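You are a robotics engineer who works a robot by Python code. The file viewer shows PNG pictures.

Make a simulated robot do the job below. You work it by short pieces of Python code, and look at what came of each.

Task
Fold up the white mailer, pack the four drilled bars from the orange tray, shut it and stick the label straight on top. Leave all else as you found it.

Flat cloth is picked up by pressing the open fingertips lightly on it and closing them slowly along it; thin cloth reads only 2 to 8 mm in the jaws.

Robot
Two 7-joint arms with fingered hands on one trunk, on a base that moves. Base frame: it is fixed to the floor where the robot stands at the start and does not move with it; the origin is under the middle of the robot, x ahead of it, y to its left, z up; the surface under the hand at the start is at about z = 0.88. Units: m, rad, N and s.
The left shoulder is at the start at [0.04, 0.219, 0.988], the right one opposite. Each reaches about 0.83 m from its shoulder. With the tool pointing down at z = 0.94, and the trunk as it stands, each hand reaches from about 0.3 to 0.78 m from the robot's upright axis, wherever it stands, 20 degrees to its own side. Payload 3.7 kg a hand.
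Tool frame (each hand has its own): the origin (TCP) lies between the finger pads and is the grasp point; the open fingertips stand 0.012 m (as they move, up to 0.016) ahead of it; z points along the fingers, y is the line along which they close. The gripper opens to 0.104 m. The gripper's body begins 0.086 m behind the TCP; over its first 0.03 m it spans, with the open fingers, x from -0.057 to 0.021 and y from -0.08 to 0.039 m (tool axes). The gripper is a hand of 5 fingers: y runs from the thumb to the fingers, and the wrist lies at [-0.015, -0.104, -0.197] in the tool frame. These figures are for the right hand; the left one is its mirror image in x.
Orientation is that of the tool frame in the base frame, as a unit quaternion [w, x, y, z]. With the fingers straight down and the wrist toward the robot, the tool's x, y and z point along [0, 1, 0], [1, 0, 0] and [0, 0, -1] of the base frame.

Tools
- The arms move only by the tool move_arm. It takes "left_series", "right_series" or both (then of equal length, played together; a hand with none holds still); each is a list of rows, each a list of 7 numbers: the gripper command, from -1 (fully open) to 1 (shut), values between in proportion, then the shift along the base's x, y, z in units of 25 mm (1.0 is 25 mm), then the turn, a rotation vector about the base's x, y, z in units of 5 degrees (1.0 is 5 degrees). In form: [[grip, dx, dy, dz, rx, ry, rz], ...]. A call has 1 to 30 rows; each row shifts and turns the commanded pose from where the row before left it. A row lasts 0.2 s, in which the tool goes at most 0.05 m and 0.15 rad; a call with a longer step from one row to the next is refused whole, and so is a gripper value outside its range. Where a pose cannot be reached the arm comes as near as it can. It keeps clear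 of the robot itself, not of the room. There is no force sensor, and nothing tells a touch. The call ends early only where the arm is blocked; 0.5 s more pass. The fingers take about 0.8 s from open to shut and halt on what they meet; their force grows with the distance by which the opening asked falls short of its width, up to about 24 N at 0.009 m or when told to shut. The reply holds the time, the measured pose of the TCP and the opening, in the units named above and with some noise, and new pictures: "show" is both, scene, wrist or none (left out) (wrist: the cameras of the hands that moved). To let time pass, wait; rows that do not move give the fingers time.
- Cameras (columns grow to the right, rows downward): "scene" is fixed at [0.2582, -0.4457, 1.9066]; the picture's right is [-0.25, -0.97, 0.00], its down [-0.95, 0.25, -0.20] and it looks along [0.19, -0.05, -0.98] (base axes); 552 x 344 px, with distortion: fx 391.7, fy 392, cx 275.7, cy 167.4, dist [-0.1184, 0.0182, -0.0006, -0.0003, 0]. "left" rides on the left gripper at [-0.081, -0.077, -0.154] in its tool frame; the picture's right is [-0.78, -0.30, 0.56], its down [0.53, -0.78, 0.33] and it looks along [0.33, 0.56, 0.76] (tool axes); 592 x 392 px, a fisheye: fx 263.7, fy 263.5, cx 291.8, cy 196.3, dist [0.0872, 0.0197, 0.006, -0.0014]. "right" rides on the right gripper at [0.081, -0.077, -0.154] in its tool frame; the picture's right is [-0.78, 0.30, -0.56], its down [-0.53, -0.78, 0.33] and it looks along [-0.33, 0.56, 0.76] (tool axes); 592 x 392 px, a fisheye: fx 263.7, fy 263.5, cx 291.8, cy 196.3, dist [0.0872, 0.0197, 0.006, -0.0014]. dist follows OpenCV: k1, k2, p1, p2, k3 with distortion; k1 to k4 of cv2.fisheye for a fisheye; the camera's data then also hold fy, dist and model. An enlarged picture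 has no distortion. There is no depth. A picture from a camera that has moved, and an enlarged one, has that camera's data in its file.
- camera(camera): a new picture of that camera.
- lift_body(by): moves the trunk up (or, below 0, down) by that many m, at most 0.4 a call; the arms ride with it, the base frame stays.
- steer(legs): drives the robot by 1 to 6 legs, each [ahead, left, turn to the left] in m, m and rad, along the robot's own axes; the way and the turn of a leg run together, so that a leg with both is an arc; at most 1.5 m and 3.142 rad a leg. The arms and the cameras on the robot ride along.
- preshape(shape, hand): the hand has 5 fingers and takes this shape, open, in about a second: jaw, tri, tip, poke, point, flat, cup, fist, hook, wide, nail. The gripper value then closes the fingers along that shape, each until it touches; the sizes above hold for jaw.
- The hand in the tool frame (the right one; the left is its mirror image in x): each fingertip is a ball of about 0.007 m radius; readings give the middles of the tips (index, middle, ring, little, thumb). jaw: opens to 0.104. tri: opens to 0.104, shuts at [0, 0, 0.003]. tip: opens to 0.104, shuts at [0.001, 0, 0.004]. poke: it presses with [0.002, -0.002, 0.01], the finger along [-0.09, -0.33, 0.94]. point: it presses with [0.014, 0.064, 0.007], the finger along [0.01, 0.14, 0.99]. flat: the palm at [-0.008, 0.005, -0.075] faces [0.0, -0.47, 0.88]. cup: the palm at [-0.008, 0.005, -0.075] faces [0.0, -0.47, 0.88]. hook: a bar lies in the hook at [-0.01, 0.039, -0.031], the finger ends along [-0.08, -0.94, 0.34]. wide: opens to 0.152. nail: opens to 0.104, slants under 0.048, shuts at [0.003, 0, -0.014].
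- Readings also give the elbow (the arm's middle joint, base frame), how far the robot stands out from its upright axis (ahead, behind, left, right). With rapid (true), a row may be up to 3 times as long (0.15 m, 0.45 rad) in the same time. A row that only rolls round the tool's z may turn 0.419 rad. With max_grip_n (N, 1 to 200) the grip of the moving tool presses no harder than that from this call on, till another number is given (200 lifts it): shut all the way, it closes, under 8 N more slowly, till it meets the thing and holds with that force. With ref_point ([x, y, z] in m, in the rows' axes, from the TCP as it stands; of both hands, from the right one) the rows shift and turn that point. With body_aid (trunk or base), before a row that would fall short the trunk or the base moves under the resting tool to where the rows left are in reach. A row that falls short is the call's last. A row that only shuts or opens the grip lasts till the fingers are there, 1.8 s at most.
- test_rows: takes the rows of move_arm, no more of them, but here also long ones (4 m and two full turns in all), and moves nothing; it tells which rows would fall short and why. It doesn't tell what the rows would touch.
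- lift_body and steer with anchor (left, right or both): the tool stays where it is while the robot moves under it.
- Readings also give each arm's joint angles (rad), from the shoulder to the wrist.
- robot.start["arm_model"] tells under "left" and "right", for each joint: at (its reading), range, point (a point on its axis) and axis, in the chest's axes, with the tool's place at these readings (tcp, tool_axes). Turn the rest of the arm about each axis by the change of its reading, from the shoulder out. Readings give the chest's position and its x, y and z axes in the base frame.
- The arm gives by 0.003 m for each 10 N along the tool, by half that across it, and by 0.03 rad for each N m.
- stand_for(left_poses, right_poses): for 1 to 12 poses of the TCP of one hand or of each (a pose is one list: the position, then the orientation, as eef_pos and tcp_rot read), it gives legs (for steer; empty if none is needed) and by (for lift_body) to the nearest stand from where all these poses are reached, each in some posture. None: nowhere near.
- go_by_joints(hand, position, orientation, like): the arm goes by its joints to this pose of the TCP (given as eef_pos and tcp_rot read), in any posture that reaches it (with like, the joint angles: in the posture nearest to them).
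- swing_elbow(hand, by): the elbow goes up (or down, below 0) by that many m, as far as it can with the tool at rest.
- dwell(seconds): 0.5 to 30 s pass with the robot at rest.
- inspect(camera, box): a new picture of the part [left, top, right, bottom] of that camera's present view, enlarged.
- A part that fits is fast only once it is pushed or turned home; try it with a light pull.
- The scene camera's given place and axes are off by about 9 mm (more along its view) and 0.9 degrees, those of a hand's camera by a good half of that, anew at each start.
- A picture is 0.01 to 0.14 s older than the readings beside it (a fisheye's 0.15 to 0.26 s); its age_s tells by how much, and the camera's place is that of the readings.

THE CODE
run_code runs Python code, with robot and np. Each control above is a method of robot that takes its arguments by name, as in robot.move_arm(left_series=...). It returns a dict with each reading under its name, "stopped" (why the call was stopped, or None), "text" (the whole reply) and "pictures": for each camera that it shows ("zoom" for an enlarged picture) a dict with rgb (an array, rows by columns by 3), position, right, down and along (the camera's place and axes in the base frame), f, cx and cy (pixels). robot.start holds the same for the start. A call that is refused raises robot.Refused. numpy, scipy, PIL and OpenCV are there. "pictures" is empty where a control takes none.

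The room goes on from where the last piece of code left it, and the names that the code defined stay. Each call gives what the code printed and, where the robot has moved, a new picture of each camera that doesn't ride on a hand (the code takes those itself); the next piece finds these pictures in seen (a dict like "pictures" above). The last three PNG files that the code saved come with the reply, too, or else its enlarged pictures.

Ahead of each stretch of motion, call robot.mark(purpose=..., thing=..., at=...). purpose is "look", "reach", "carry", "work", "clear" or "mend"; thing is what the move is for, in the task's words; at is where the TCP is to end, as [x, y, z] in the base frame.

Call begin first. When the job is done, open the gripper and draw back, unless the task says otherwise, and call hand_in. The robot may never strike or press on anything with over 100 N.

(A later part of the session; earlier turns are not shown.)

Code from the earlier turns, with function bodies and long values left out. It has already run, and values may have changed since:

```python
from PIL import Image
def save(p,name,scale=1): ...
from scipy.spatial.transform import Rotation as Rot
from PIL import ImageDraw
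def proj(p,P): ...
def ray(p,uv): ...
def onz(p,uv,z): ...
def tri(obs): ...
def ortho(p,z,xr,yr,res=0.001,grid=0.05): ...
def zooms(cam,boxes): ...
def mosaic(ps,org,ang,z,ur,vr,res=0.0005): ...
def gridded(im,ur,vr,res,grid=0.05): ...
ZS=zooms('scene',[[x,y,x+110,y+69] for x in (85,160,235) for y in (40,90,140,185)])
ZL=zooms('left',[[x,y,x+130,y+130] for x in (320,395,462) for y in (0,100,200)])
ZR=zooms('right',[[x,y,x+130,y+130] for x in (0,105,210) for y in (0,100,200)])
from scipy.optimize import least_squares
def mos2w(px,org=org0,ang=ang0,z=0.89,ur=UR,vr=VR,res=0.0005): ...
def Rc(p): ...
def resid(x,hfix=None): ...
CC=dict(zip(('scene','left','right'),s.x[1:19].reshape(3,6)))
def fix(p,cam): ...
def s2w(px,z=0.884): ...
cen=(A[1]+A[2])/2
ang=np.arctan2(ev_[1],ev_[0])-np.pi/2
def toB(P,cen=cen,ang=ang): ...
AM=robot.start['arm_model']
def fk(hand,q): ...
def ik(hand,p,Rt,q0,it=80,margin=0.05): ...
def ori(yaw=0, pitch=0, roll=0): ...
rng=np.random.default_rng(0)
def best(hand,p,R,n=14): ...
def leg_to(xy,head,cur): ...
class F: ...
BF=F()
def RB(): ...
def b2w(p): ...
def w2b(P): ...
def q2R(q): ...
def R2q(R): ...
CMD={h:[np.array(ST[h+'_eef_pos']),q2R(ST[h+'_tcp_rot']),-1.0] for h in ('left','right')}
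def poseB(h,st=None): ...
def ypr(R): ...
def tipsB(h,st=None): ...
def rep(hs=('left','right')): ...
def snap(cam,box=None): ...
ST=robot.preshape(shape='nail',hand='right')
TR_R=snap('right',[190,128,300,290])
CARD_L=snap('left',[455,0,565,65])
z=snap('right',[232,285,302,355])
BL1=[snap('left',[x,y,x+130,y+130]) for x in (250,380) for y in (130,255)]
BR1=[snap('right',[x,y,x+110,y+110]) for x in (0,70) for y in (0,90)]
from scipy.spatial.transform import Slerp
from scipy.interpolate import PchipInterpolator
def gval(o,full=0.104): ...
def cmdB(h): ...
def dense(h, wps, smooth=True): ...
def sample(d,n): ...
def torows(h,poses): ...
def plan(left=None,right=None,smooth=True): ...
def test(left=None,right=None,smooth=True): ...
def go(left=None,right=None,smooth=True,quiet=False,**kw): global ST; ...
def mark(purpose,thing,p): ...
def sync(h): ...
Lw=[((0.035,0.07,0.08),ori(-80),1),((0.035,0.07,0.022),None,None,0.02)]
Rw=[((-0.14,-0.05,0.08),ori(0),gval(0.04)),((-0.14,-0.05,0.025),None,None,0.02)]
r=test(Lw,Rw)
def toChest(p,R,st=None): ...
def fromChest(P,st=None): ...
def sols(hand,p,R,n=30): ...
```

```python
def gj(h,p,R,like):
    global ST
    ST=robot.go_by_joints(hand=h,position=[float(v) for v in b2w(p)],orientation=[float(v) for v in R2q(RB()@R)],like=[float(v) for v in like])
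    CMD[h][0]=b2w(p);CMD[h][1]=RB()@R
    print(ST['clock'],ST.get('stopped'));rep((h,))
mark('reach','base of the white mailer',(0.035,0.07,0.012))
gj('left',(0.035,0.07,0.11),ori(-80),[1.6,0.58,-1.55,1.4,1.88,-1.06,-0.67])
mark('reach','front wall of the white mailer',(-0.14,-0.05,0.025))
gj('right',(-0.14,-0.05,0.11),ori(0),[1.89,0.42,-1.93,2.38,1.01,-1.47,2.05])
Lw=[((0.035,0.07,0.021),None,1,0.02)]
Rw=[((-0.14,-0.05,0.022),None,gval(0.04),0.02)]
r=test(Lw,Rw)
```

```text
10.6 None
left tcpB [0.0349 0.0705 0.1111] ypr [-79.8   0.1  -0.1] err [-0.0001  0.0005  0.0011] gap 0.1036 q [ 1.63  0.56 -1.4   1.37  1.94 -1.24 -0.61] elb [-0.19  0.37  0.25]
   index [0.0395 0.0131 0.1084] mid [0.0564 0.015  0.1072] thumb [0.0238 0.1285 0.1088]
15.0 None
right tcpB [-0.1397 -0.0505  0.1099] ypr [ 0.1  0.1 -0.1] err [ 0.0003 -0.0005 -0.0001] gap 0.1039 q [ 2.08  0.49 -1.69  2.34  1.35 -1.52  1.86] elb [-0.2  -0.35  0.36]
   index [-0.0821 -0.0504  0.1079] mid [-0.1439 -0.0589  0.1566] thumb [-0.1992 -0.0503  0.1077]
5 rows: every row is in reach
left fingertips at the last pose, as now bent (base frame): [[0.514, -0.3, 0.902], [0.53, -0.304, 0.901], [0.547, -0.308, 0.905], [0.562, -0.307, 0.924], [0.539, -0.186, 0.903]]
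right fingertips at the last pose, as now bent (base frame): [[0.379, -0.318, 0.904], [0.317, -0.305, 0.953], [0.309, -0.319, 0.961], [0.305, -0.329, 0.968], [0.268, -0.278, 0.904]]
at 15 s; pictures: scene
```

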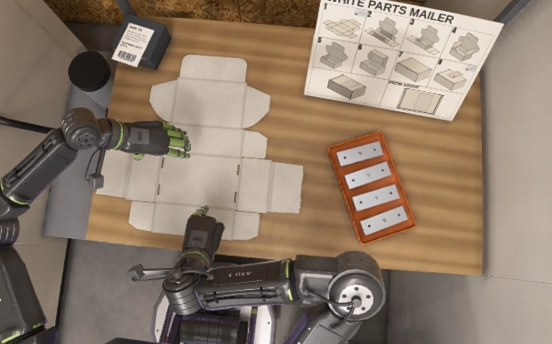

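```python
H_L=snap('left');H_R=snap('right')
HZ_L=[snap('left',[x,y,x+150,y+150]) for x in (300,440) for y in (20,130,240)]
HZ_R=[snap('right',[x,y,x+150,y+150]) for x in (0,140) for y in (20,130,240)]
go(Lw,Rw)
print(ST['right_fingertips'],ST['left_fingertips'])
L1=snap('left');R1=snap('right');save(L1,'a.png',2);save(R1,'b.png',2)
def drawpts(p,pts,name,scale=2,cols=None):
    im=Image.fromarray(np.asarray(p['rgb']).astype(np.uint8));im=im.resize((int(im.width*scale),int(im.height*scale)),Image.LANCZOS);d=ImageDraw.Draw(im)
    for uv in (proj(p,[b2w(q) for q in pts])+.5)*scale-.5: d.ellipse([uv[0]-3,uv[1]-3,uv[0]+3,uv[1]+3],outline=(255,0,0))
    im.save(name)
def look(cam,pB,half=30):
    p=snap(cam);uv=proj(p,b2w(pB))[0];H,W=p['rgb'].shape[:2]
    hx=half if cam!='scene' else half*1.6
    x=np.clip(uv[0],hx,W-hx);y=np.clip(uv[1],half,H-half)
    return snap(cam,[x-hx,y-half,x+hx,y+half])
z=look('left',(-0.14,-0.05,0.025),45);save(z,'c.png',2)
```

```text
5 rows, t 17.2
left tcpB [0.0359 0.0718 0.0214] ypr [-79.8   0.2  -0.1] err [0.0009 0.0018 0.0004] gap 0.0263 q [ 1.5   0.58 -1.48  1.4   1.88 -1.08 -0.66] elb [-0.18  0.38  0.21]
   index [0.0338 0.05   0.0177] mid [0.0503 0.0557 0.0179] thumb [0.0319 0.0944 0.0182]
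right tcpB [-0.1418 -0.05    0.0211] ypr [ 0.1  0.1 -0.1] err [-0.0018 -0.     -0.0009] gap 0.0401 q [ 1.89  0.44 -1.88  2.4   1.04 -1.5   2.03] elb [-0.18 -0.34  0.31]
   index [-0.1153 -0.0482  0.0347] mid [-0.1459 -0.0585  0.0678] thumb [-0.1696 -0.0488  0.0358]
[[0.0018, 0.0265, -0.0136], [-0.0085, -0.0041, -0.0467], [-0.0248, -0.0065, -0.0556], [-0.0377, -0.0085, -0.0621], [0.0012, -0.0278, -0.0147]] [[-0.0059, 0.0211, 0.0038], [0.0114, 0.0184, 0.0036], [0.0268, 0.0156, 0.0009], [0.0421, 0.0197, -0.0119], [0.0001, -0.023, 0.0031]]
at 18 s; pictures: scene, a.png, b.png, c.png
```

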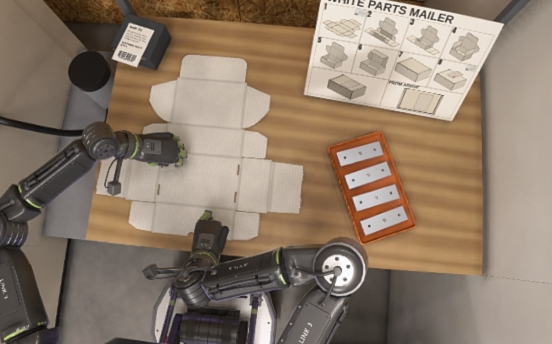

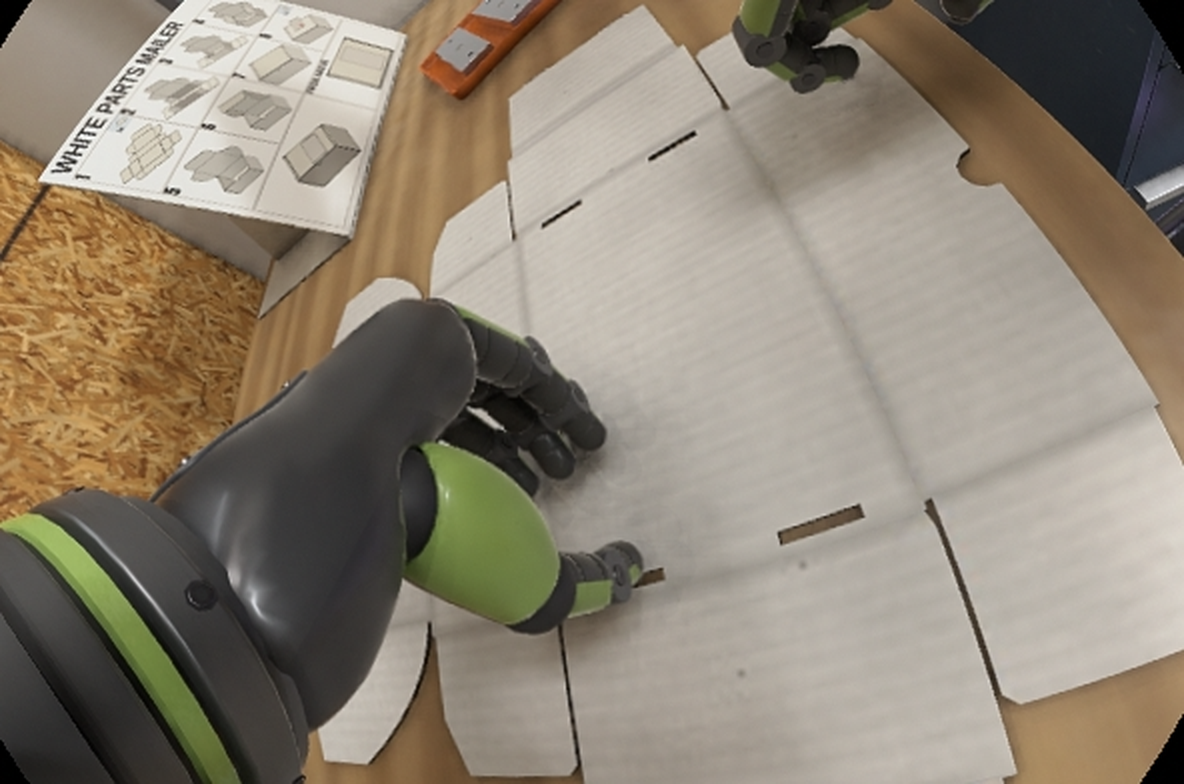

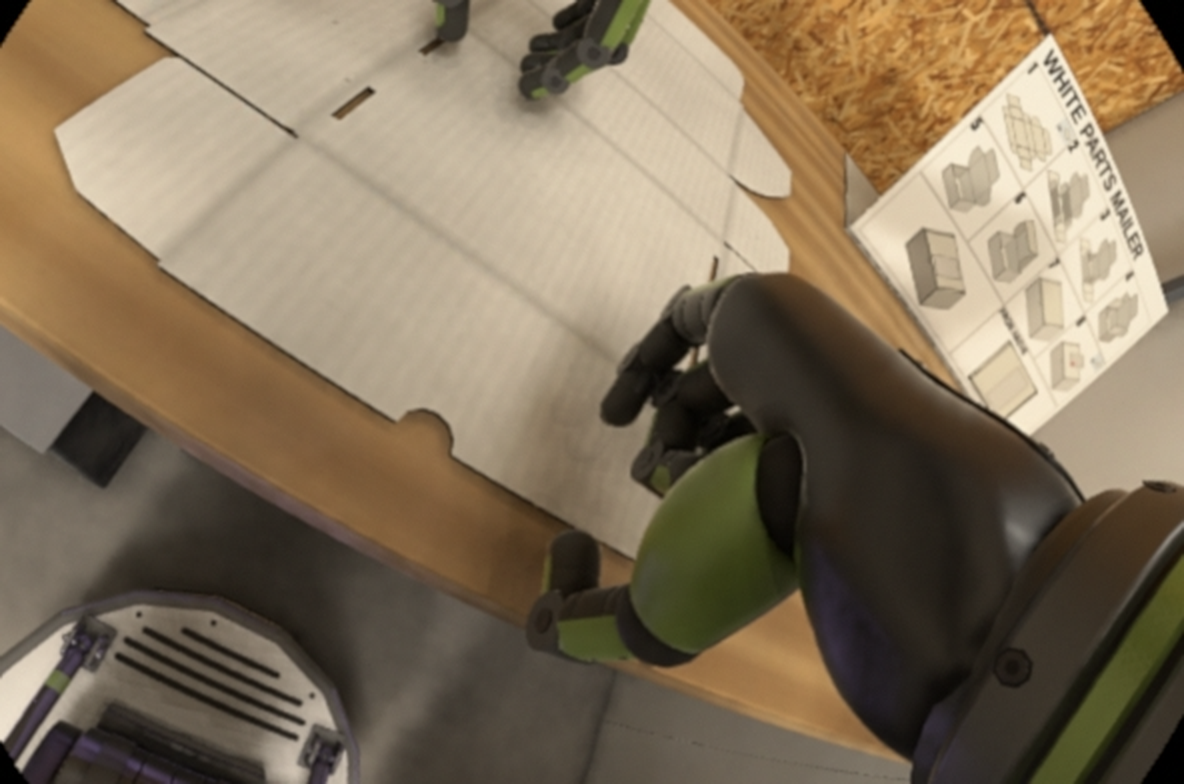

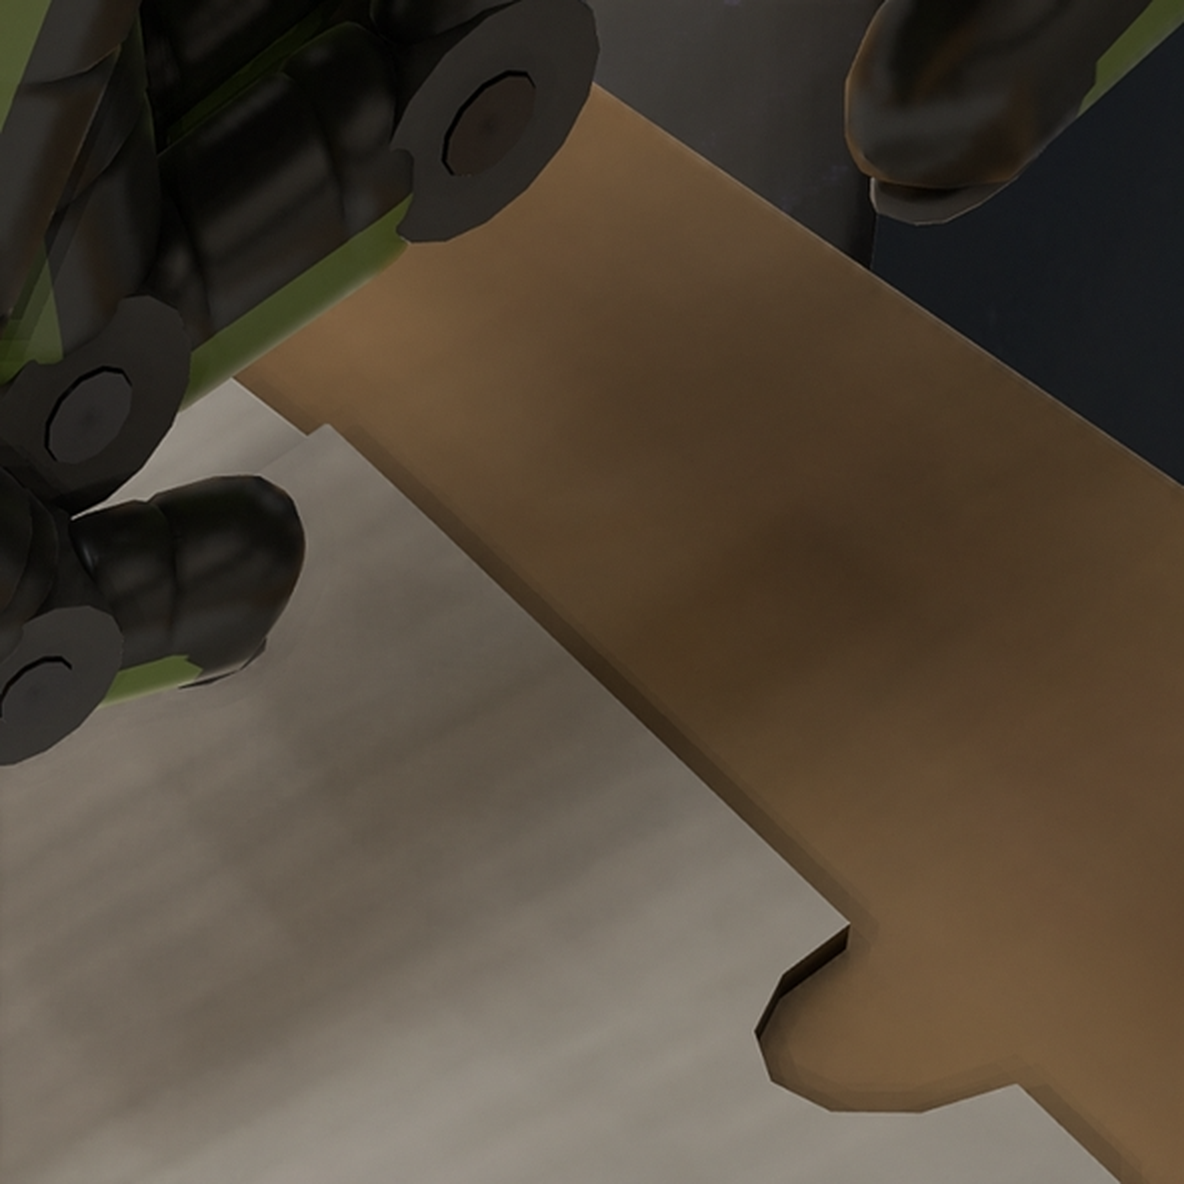

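```python
from scipy.ndimage import map_coordinates,gaussian_filter
def unfix(p,cam,CCu=None):
    c=(CCu or CC)[cam];q=dict(p);R2=Rc(p);R=R2@Rot.from_rotvec(c[3:]).as_matrix().T
    q['position']=p['position']-R@c[:3];q['right'],q['down'],q['along']=R.T;return q
def fixc(p,c):
    q=dict(p);R=Rc(p);q['position']=p['position']+R@c[:3];q['right'],q['down'],q['along']=(R@Rot.from_rotvec(c[3:]).as_matrix()).T;return q
NZ_L=[snap('left',[x,y,x+150,y+150]) for x in (200,320,440) for y in (0,120,240)]
NZ_R=[snap('right',[x,y,x+150,y+150]) for x in (0,130,260) for y in (0,130)]
views=[('scene',p) for p in ZS]+[('left',p) for p in ZL]+[('right',p) for p in ZR]
views+=[('left',unfix(p,'left')) for p in BL1+HZ_L+NZ_L]+[('right',unfix(p,'right')) for p in BR1+HZ_R+NZ_R]
# outline edges (u,v) pairs, outward normal computed by orientation; each edge has its own free offset (shared by mirror)
E=[((-0.1476,0.015),(-0.1476,0.10),(-1,0)),((-0.078,0.1697),(-0.127,0.1697),(0,1)),((0.078,0.1697),(0.127,0.1697),(0,1)),
((0.0655,0.198),(0.063,0.268),(1,0.035)),((-0.0655,0.198),(-0.063,0.268),(-1,0.035)),((0.016,0.2709),(-0.016,0.2709),(0,1)),
((0.210,0.167),(0.248,0.167),(0,1)),((0.355,0.0),(0.355,0.06),(1,0)),((0.29,0.0928),(0.33,0.0928),(0,1)),((0.253,0.161),(0.274,0.103),(0.94,0.34)),
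((0.026,0.0995),(0.047,0.0995),(0,1)),((-0.026,0.0995),(-0.047,0.0995),(0,1))]
def modelpt(x,uv):
    c,s_=np.cos(x[2]),np.sin(x[2]);uv=np.atleast_2d(uv)
    return np.c_[x[0]+c*uv[:,0]-s_*uv[:,1],x[1]+s_*uv[:,0]+c*uv[:,1],np.full(len(uv),x[3])]
CI={'scene':0,'left':1,'right':2}
def measure(x,win):
    M=[]
    for vi,(cam,p0) in enumerate(views):
        p=fixc(p0,x[4+6*CI[cam]:10+6*CI[cam]]);rgb=np.asarray(p['rgb']).astype(float);H,W=rgb.shape[:2];g=gaussian_filter(rgb[...,2],0.7)
        for ei,(a,b,n) in enumerate(E):
            for sg in (1,-1):
                nn=np.array(n)*[1,sg];nn=nn/np.linalg.norm(nn)
                for t in (0.1,0.5,0.9):
                    q=(np.array(a)*(1-t)+np.array(b)*t)*[1,sg]+nn*x[22+ei]
                    ds=np.linspace(-win,win,81);P=modelpt(x,q+ds[:,None]*nn)
                    if ((P[40]-p['position'])@p['along'])<0.03: continue
                    uv=proj(p,P)
                    if uv.min()<3 or uv[:,0].max()>W-4 or uv[:,1].max()>H-4: continue
                    pr=map_coordinates(g,[uv[:,1],uv[:,0]],order=1);d=-np.gradient(gaussian_filter(pr,1.0));k=d.argmax()
                    if k<6 or k>74 or pr[:k-4].min()<110 or pr[k-5]-pr[k:].min()<35: continue
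                    lo=pr[k:min(k+15,81)].min();mid=(pr[max(k-15,0):k].max()+lo)/2
                    kk=[j for j in range(max(k-10,0),min(k+10,80)) if pr[j]>=mid>pr[j+1]]
                    if not kk: continue
                    j=kk[0];f=(pr[j]-mid)/(pr[j]-pr[j+1]);u_=uv[j]*(1-f)+uv[j+1]*f
                    M.append((vi,ei,sg,nn,(np.array(a)*(1-t)+np.array(b)*t)*[1,sg],Rc(p).T@ray(p,u_)[0]))
    return M
def res2(x,M):
    ps=[fixc(p0,x[4+6*CI[c]:10+6*CI[c]]) for c,p0 in views];r=[];c,s_=np.cos(x[2]),np.sin(x[2])
    Rs=[Rc(p) for p in ps]
    for vi,ei,sg,nn,q,d in M:
        o=ps[vi]['position'];dw=Rs[vi]@d;P=o+dw*(x[3]-o[2])/dw[2];e=P[:2]-x[:2]
        r.append((np.dot(np.array([c*e[0]+s_*e[1],-s_*e[0]+c*e[1]])-q,nn)-x[22+ei])/0.002)
    C=x[4:22].reshape(3,6);r+=list(C[0,:3]/[0.004,0.004,0.007])+list(C[0,3:]/0.009)
    for j in (1,2): r+=list(C[j,:3]/[0.003,0.003,0.004])+list(C[j,3:]/0.0055)
    r+=list(x[22:]/0.002);return np.array(r)
x=np.r_[cen[0],cen[1],ang,0.884,CC['scene'],CC['left'],CC['right'],np.zeros(len(E))]
for win in (0.007,0.004):
    M=measure(x,win);s=least_squares(res2,x,args=(M,),loss='soft_l1',f_scale=0.7,max_nfev=12);x=s.x
    print(len(M),np.median(np.abs(s.fun[:len(M)]))*2,x[:4],np.degrees(x[2]));print(x[4:22].reshape(3,6),x[22:])
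XCAL=x
z=snap('right',[245,250,335,340]);save(z,'a.png',1.5)
```

```text
667 0.258112818108173 [ 0.4741 -0.3002 -0.3454  0.882 ] -19.78997477394238
[[ 0.0012 -0.0003  0.0093 -0.0024  0.0074 -0.0004]
 [-0.0027 -0.0008 -0.002   0.0103 -0.0005 -0.0019]
 [ 0.0018  0.0039  0.0107 -0.012   0.0038 -0.0016]] [ 0.0005  0.0002  0.0002  0.0006  0.0005  0.0004  0.0001  0.0002 -0.0003  0.0002  0.     -0.    ]
658 0.23911235089035732 [ 0.4741 -0.3001 -0.3448  0.8821] -19.758111863296037
[[ 0.0012 -0.0002  0.0096 -0.0022  0.0073 -0.001 ]
 [-0.0027 -0.0008 -0.0019  0.0101 -0.0007 -0.0021]
 [ 0.0019  0.0039  0.0109 -0.0114  0.0034 -0.0018]] [ 0.0004  0.0002  0.0002  0.0006  0.0005  0.0002  0.      0.0001 -0.0004  0.0002 -0.     -0.0001]
at 18 s; pictures: a.png
```

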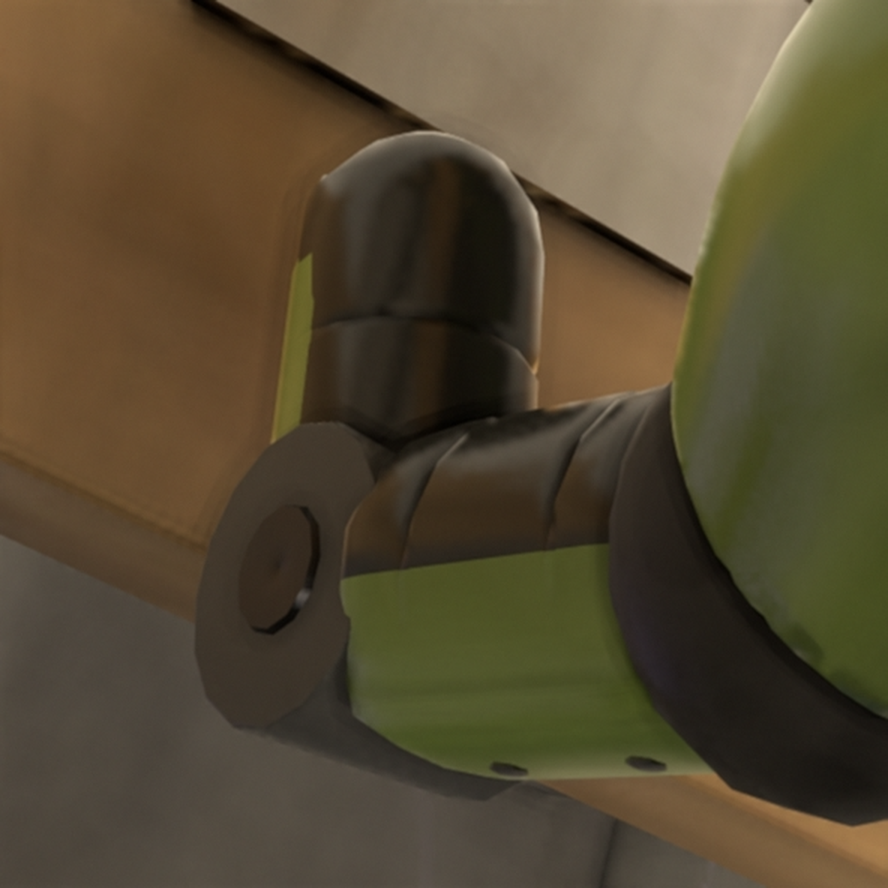

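```python
zr=unfix(z,'right')
for i,c in enumerate(('scene','left','right')): CC[c]=x[4+6*i:10+6*i].copy()
BF.c=np.array([x[0],x[1],0.882]);BF.a=x[2]
zr=fix(zr,'right')
def intool(h,p,uv,xplane):
    R=q2R(ST[h+'_tcp_rot']);o=R.T@(p['position']-np.array(ST[h+'_eef_pos']));d=R.T@ray(p,uv)[0]
    return o+d*(xplane-o[0])/d[0]
ST=robot.camera(camera='right') if False else ST
print(intool('right',zr,(278/1.5,567/1.5),0.0095),intool('right',zr,(428/1.5,240/1.5),0.0012))
R=q2R(ST['right_tcp_rot']);tp=np.array(ST['right_eef_pos'])+R@np.array(ST['right_fingertips'][4]);print(proj(zr,tp)*1.5)
r=robot.camera(camera='left');print(r['text'])
rep()
```

```text
[ 0.0095 -0.0515 -0.0274] [ 0.0012 -0.0283 -0.0176]
[[405.9936 236.403 ]]
taken
left tcpB [0.0337 0.0735 0.0234] ypr [-79.6   0.2  -0.1] err [0.0009 0.0018 0.0004] gap 0.0263 q [ 1.5   0.58 -1.48  1.4   1.88 -1.08 -0.66] elb [-0.19  0.38  0.21]
   index [0.0317 0.0517 0.0197] mid [0.0482 0.0574 0.0199] thumb [0.0297 0.0961 0.0202]
right tcpB [-0.1436 -0.0488  0.0231] ypr [ 0.2  0.1 -0.1] err [-0.0018 -0.     -0.0009] gap 0.0401 q [ 1.89  0.44 -1.88  2.4   1.04 -1.5   2.03] elb [-0.18 -0.34  0.31]
   index [-0.1171 -0.0469  0.0367] mid [-0.1477 -0.0573  0.0698] thumb [-0.1714 -0.0477  0.0378]
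at 18 s; pictures: none, as the robot has not moved
```

```python
def at(pt,R,off): return np.asarray(pt,float)-R@np.asarray(off,float)
TH_R=np.array(ST['right_fingertips'][4])
mark('work','base of the white mailer',(0.033,0.07,0.009))
Rn=ori(0,6)
go([((0.033,0.07,0.0095),ori(-80),1,0.005),(None,None,None,-1)],[(at((-0.163,-0.05,0.013),Rn,TH_R),Rn,None,0.008),(None,None,None,-1)])
print(ST['left_fingertips'],ST['right_fingertips'])
```

```text
5 rows, t 19.1
left tcpB [0.0328 0.0697 0.0122] ypr [-80.1   0.1  -0.1] err [-0.0002 -0.0003  0.0027] gap 0.0 q [ 1.48  0.57 -1.48  1.39  1.88 -1.07 -0.68] elb [-0.18  0.37  0.2 ]
   index [0.0273 0.0656 0.0079] mid [0.042  0.0688 0.0084] thumb [0.0337 0.0708 0.0115]
right tcpB [-0.1339 -0.049   0.0035] ypr [ 0.3  6.1 -0.1] err [-0.0001  0.0022  0.0022] gap 0.0401 q [ 1.83  0.4  -1.97  2.42  0.83 -1.56  2.12] elb [-0.17 -0.32  0.29]
   index [-0.1091 -0.047   0.0198] mid [-0.143  -0.0574  0.0495] thumb [-0.1632 -0.0479  0.0152]
[[-0.0061, 0.0031, 0.0043], [0.009, 0.0024, 0.0038], [0.0275, 0.0031, 0.0005], [0.043, 0.0054, -0.012], [0.0011, -0.001, 0.0007]] [[0.0018, 0.0265, -0.0136], [-0.0085, -0.0041, -0.0467], [-0.0248, -0.0065, -0.0556], [-0.0377, -0.0085, -0.0621], [0.0012, -0.0278, -0.0147]]
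at 19 s; pictures: scene
```

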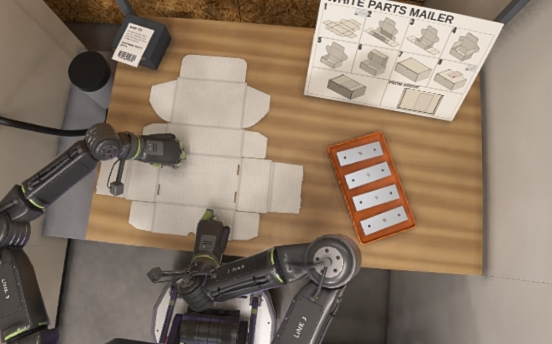

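```python
go([((0.033,0.07,0.008),None,1,0.005),(None,None,None,-1)],[(at((-0.161,-0.05,0.0055),Rn,TH_R),Rn,None,0.005),(None,None,None,-1)])
print(ST['left_fingertips'],ST['right_fingertips'],ST['chest position'])
save(look('left',(-0.15,-0.05,0.005),30),'a.png',1.5)
save(look('right',(0.03,0.07,0.005),25),'b.png',1.5)
```

```text
3 rows, t 19.7
left tcpB [0.0329 0.0694 0.0121] ypr [-80.1   0.   -0.2] err [-0.0001 -0.0006  0.0041] gap 0.0 q [ 1.48  0.56 -1.48  1.39  1.88 -1.07 -0.68] elb [-0.18  0.37  0.2 ]
   index [0.0288 0.0665 0.0082] mid [0.0421 0.0686 0.0083] thumb [0.0342 0.0704 0.0109]
right tcpB [-0.1322 -0.0511 -0.0061] ypr [ 0.2  6.1 -0.1] err [-0.0004  0.0001  0.0001] gap 0.0401 q [ 1.81  0.4  -1.98  2.4   0.8  -1.56  2.12] elb [-0.17 -0.32  0.29]
   index [-0.1073 -0.0492  0.0102] mid [-0.1412 -0.0596  0.0399] thumb [-0.1614 -0.05    0.0056]
[[-0.0045, 0.0021, 0.0039], [0.009, 0.0024, 0.0038], [0.0275, 0.0031, 0.0005], [0.043, 0.0054, -0.012], [0.0015, -0.0008, 0.0012]] [[0.0018, 0.0265, -0.0136], [-0.0085, -0.0041, -0.0467], [-0.0248, -0.0065, -0.0556], [-0.0377, -0.0085, -0.0621], [0.0012, -0.0278, -0.0147]] [0.003, -0.1298, 1.1098]
at 20 s; pictures: scene, a.png, b.png
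```

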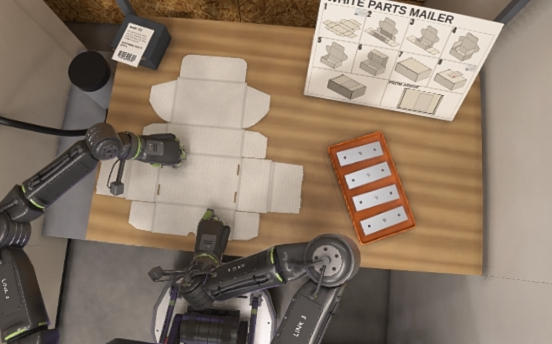

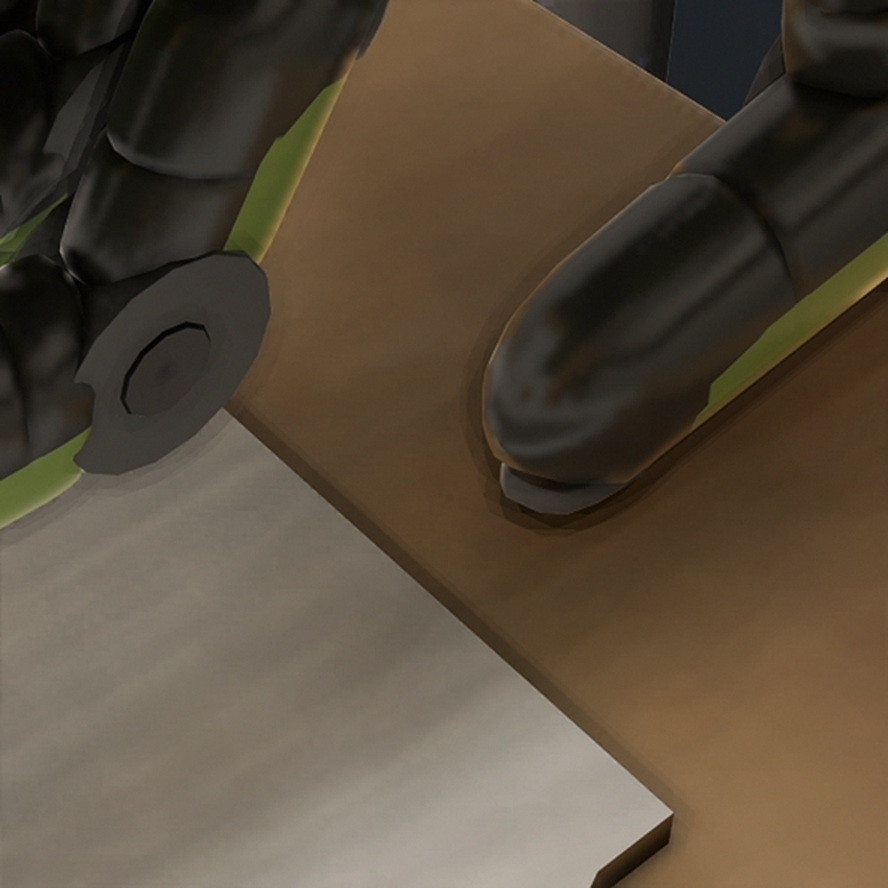

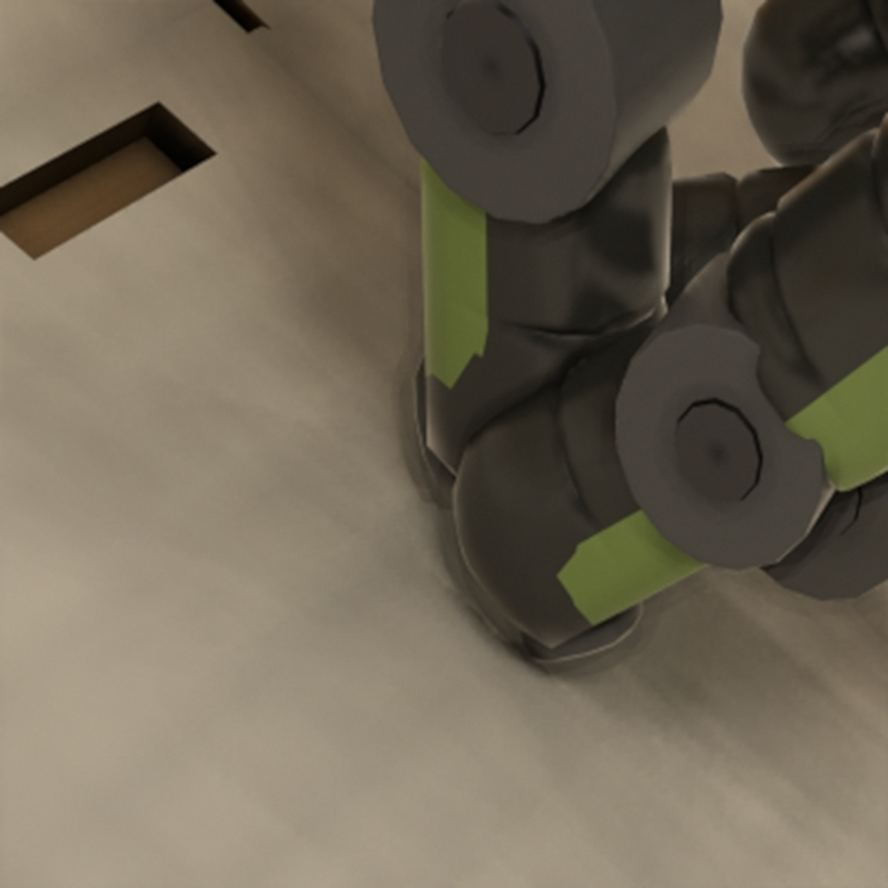

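```python
mark('work','front wall of the white mailer',at((-0.144,-0.05,0.004),Rn,TH_R))
go([((0.033,0.07,0.0095),None,1,-2)],[(at((-0.159,-0.05,0.0038),Rn,TH_R),Rn,None,-1),(at((-0.146,-0.05,0.0038),Rn,TH_R),Rn,None,0.004)],smooth=False)
print(ST['right_fingertips'])
save(look('left',(-0.14,-0.05,0.005),36),'a.png',1.5)
save(look('right',(-0.14,-0.02,0.005),60),'b.png',1.5)
```

```text
5 rows, t 21.0
left tcpB [0.0333 0.0694 0.0123] ypr [-79.9   0.2  -0.1] err [ 0.0003 -0.0006  0.0028] gap 0.0 q [ 1.48  0.57 -1.48  1.39  1.87 -1.07 -0.68] elb [-0.19  0.38  0.2 ]
   index [0.0292 0.0665 0.0084] mid [0.0439 0.0693 0.0081] thumb [0.0346 0.0705 0.0111]
right tcpB [-0.1187 -0.0525 -0.0061] ypr [ 0.2  5.8 -0.2] err [-0.0019 -0.0013  0.0018] gap 0.0402 q [ 1.83  0.41 -2.    2.37  0.81 -1.51  2.08] elb [-0.17 -0.33  0.29]
   index [-0.0938 -0.0506  0.0101] mid [-0.1275 -0.061   0.04  ] thumb [-0.149  -0.0519  0.0065]
[[0.0018, 0.0265, -0.0136], [-0.0085, -0.0041, -0.0467], [-0.0248, -0.0065, -0.0556], [-0.0377, -0.0085, -0.0621], [0.0007, -0.0288, -0.0156]]
at 21 s; pictures: scene, a.png, b.png
```

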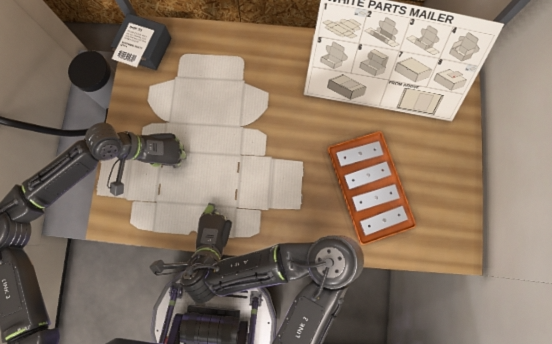

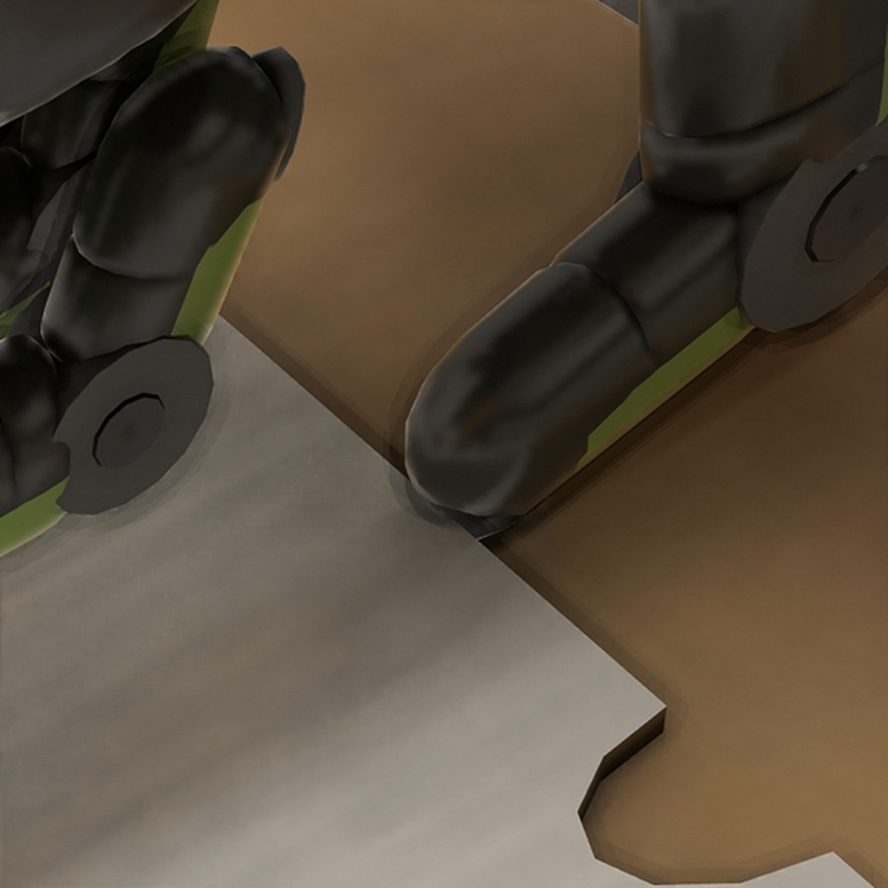

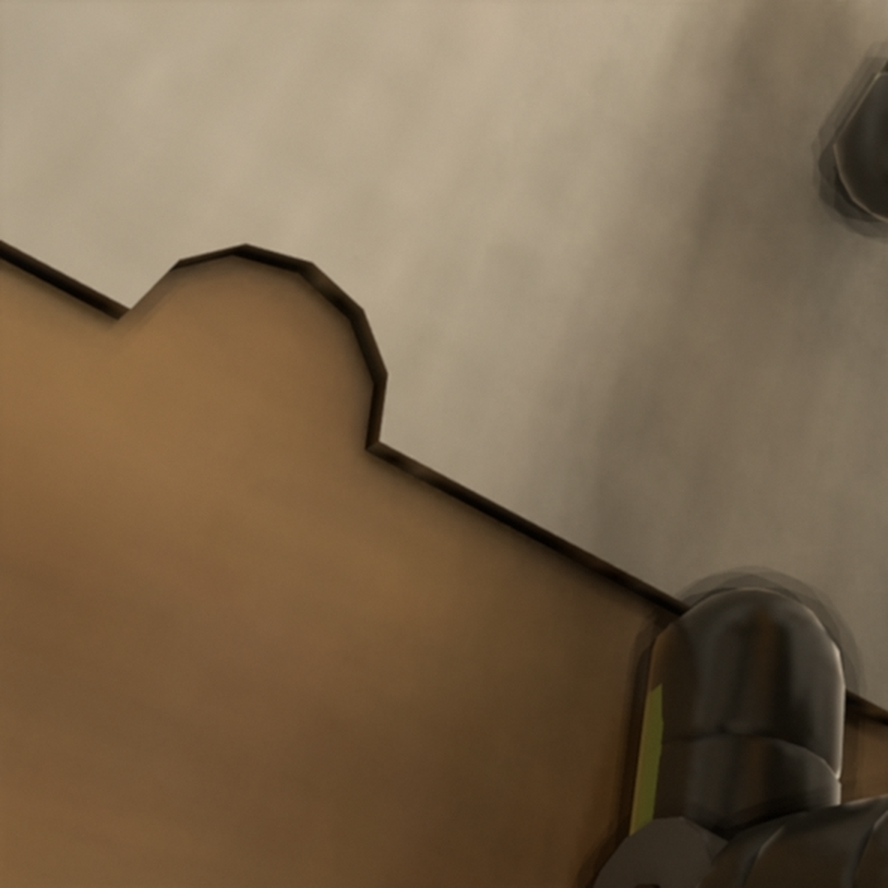

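```python
zz=look('left',(-0.143,-0.052,0.002),12);save(zz,'a.png',1.5)
def mosB(cam_ps,ur=(-0.2,0.4),vr=(-0.3,0.3),z=0,res=0.0005):
    return gridded(mosaic(cam_ps,BF.c,BF.a,BF.c[2]+z,ur,vr,res),ur,vr,res)
def scene_zooms(): return [snap('scene',[x,y,x+110,y+69]) for x in (85,160,235) for y in (40,90,140,185)]
SZ=scene_zooms();mosB(SZ).save('b.png')
```

```text
at 21 s; pictures: a.png, b.png
```

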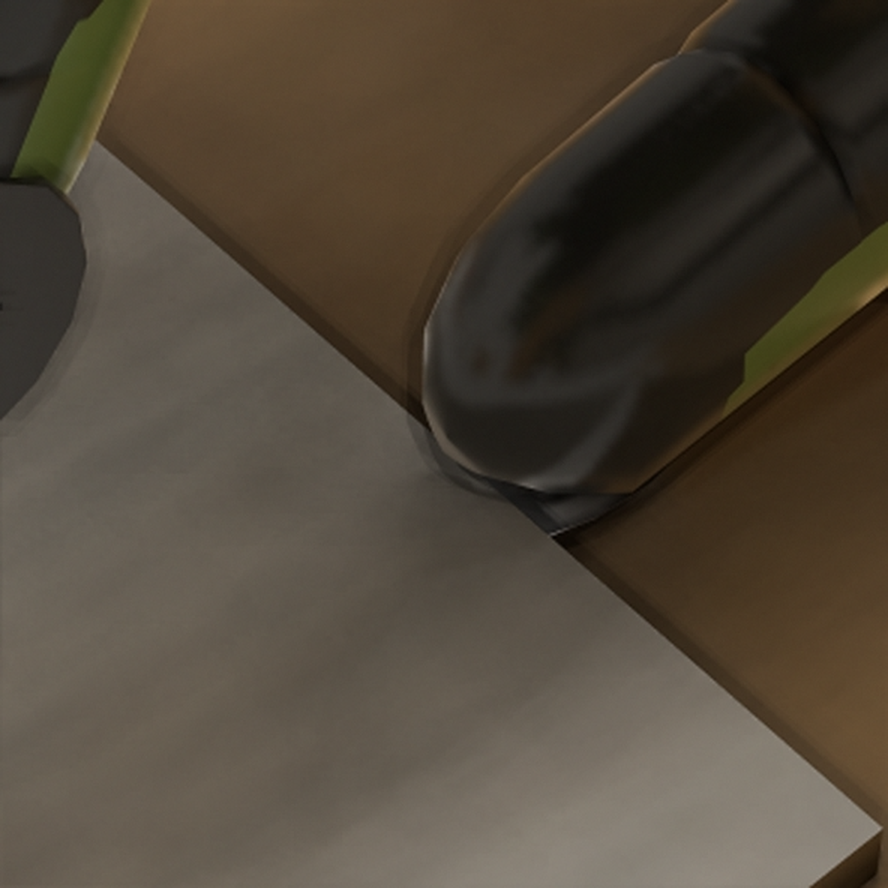

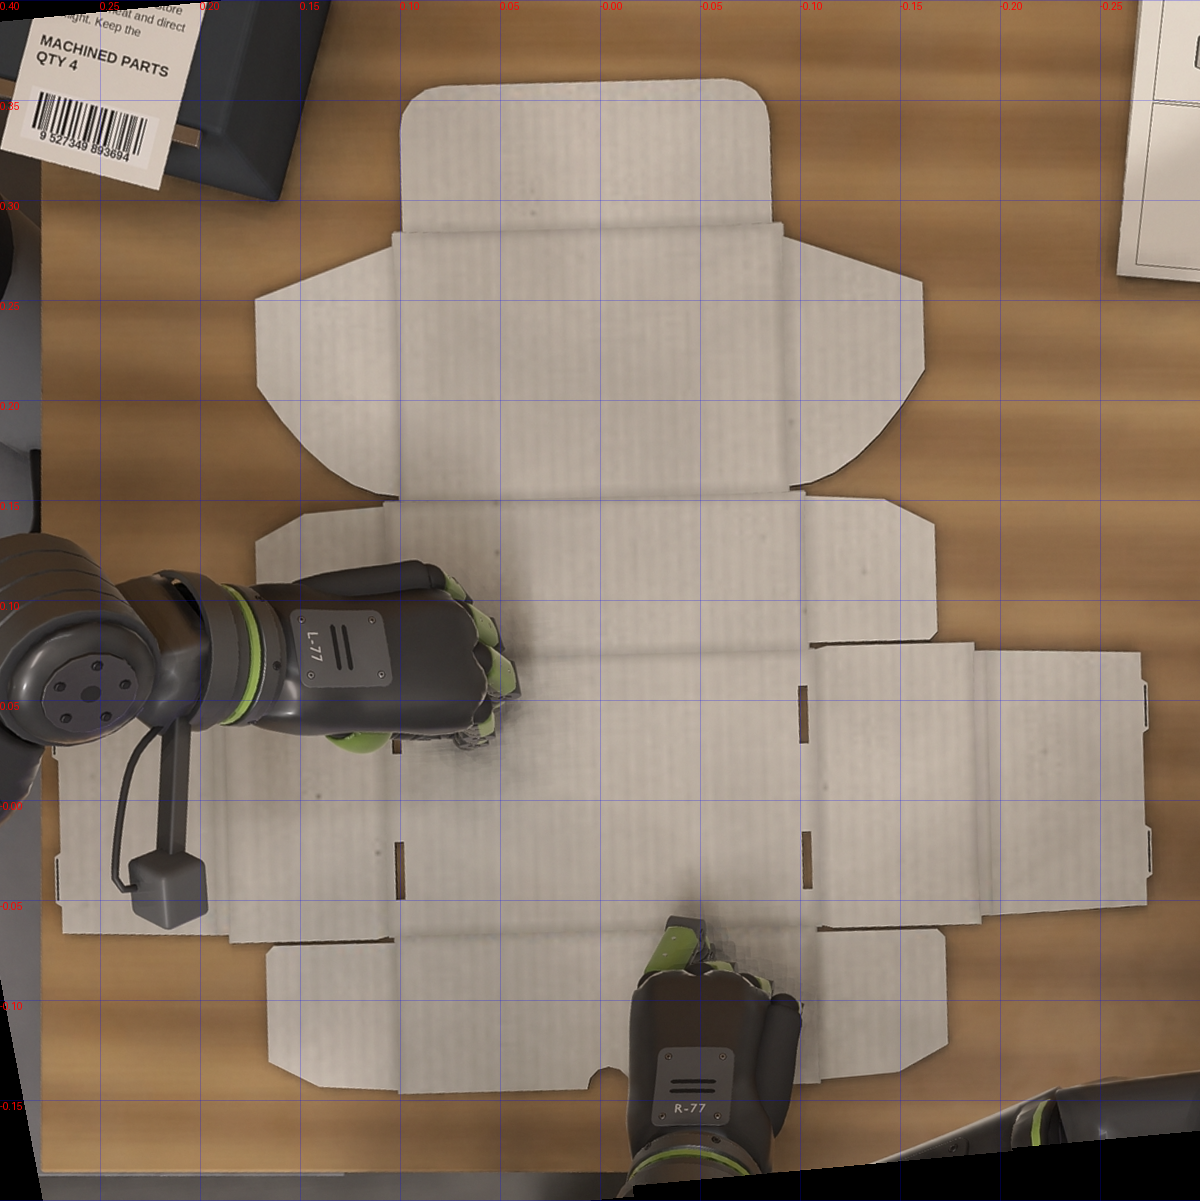

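```python
def reframe(du,dv,dang):
    BF.c=b2w([du,dv,0]);BF.a+=np.radians(dang)
reframe(0.003,-0.0008,1.55);rep()
p_now,R_now,_=cmdB('right')
thumb_meas=tipsB('right')[4]
def fw(th,r,nrm=0):
    t=np.radians(th);return np.array([-0.0695-r*np.cos(t)+nrm*np.sin(t),0,r*np.sin(t)+nrm*np.cos(t)])
c0=p_now+R_now@TH_R;print(c0,thumb_meas)
offc=np.array([thumb_meas[0]+0.001,c0[1],0.0060])-fw(0,0.078)
print(offc)
mark('work','front wall of the white mailer',at(fw(45,0.078)+offc,R_now,TH_R))
W=[(at(fw(t,0.0778)+offc,R_now,TH_R),R_now,None,-1) for t in (3,8,15,22,30,38,46)]
go(None,W)
print(ST['right_fingertips'])
save(snap('left'),'a.png',2)
```

```text
left tcpB [0.0322 0.0694 0.0123] ypr [-81.4   0.2  -0.1] err [ 0.0003 -0.0006  0.0028] gap 0.0 q [ 1.48  0.57 -1.48  1.39  1.87 -1.07 -0.68] elb [-0.18  0.38  0.2 ]
   index [0.028  0.0666 0.0084] mid [0.0427 0.0689 0.0081] thumb [0.0335 0.0704 0.0111]
right tcpB [-0.1231 -0.0484 -0.0061] ypr [-1.4  5.8 -0.2] err [-0.002  -0.0013  0.0018] gap 0.0402 q [ 1.83  0.41 -2.    2.37  0.81 -1.51  2.08] elb [-0.18 -0.32  0.29]
   index [-0.0981 -0.0472  0.0101] mid [-0.1321 -0.0566  0.04  ] thumb [-0.1533 -0.047   0.0065]
[-0.1503 -0.0452  0.0038] [-0.1533 -0.047   0.0065]
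[-0.0048 -0.0452  0.006 ]
7 rows, t 22.9
right tcpB [-0.1007 -0.0474  0.0503] ypr [-1.2  6.  -0. ] err [-0.0015 -0.0002  0.    ] gap 0.0399 q [ 1.94  0.46 -1.89  2.31  0.99 -1.46  1.94] elb [-0.2  -0.34  0.33]
   index [-0.0757 -0.0461  0.0666] mid [-0.1098 -0.0557  0.0963] thumb [-0.1302 -0.045   0.062 ]
[[0.0018, 0.0265, -0.0136], [-0.0085, -0.0041, -0.0467], [-0.0248, -0.0065, -0.0556], [-0.0377, -0.0085, -0.0621], [0.0018, -0.0282, -0.0147]]
at 23 s; pictures: scene, a.png
```

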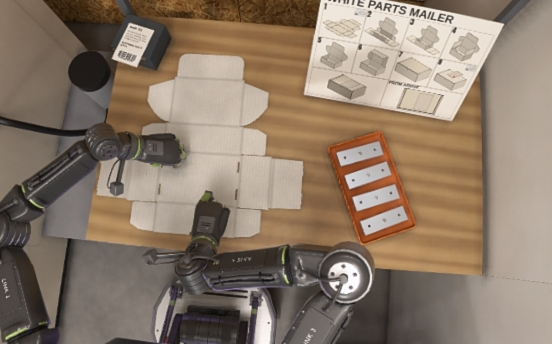

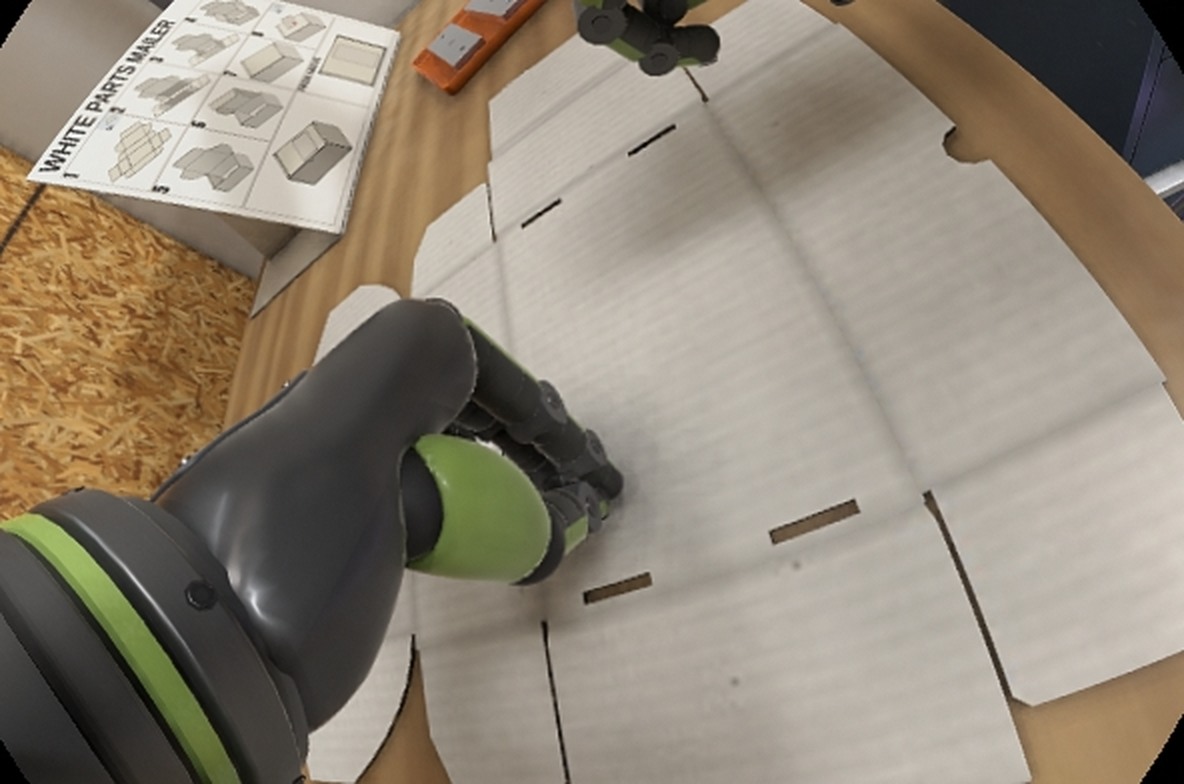

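```python
mark('mend','front wall of the white mailer',at((-0.149,-0.06,0.003),ori(0,4.5),TH_R))
Rn=ori(0,4.5)
Lw=[((0.032,0.068,0.017),None,1,-1),((0.028,0.052,0.018),ori(-85),gval(0.07),-4),(None,None,None,-1),((0.028,0.052,0.0075),None,None,-2),(None,None,None,-1)]
Rw=[(at((-0.160,-0.058,0.025),Rn,TH_R),Rn,None,-4),(at((-0.160,-0.06,0.010),Rn,TH_R),Rn,None,-3),(at((-0.159,-0.06,0.003),Rn,TH_R),Rn,None,-2)]
go(Lw,Rw)
print(ST['left_fingertips'])
go(None,[(at((-0.1485,-0.06,0.003),Rn,TH_R),Rn,None,0.003)])
print(ST['right_fingertips'])
save(look('left',(-0.147,-0.06,0.002),12),'a.png',1.5)
save(look('right',(-0.147,-0.045,0.002),35),'b.png',1.5)
```

```text
9 rows, t 25.0
left tcpB [0.0287 0.0531 0.0128] ypr [-84.9   0.2   0.1] err [0.0007 0.0011 0.0053] gap 0.0706 q [ 1.47  0.52 -1.46  1.37  1.88 -1.09 -0.71] elb [-0.17  0.37  0.2 ]
   index [0.0276 0.0102 0.0091] mid [0.0426 0.0133 0.0095] thumb [0.0252 0.0959 0.0095]
right tcpB [-0.1315 -0.0605 -0.006 ] ypr [-0.   4.4 -0.1] err [-0.0013  0.0007  0.0035] gap 0.0401 q [ 1.83  0.48 -2.    2.41  0.81 -1.48  2.04] elb [-0.19 -0.34  0.29]
   index [-0.1061 -0.0586  0.0096] mid [-0.1392 -0.0689  0.0403] thumb [-0.1607 -0.0586  0.0065]
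[[-0.0049, 0.0426, 0.0038], [0.0103, 0.0408, 0.0035], [0.0279, 0.0429, -0.0006], [0.0429, 0.0444, -0.0128], [0.0003, -0.043, 0.0031]]
4 rows, t 26.2
right tcpB [-0.1223 -0.0604 -0.0071] ypr [ 0.1  4.2 -0.3] err [-0.0027  0.0008  0.0024] gap 0.0415 q [ 1.83  0.48 -2.    2.38  0.82 -1.45  2.  ] elb [-0.19 -0.34  0.29]
   index [-0.0956 -0.0598  0.0087] mid [-0.1298 -0.0686  0.0392] thumb [-0.1521 -0.0597  0.0059]
[[0.0004, 0.0278, -0.0138], [-0.0085, -0.0041, -0.0467], [-0.0248, -0.0065, -0.0556], [-0.0377, -0.0085, -0.0621], [0.0007, -0.0288, -0.0151]]
at 26 s; pictures: scene, a.png, b.png
```

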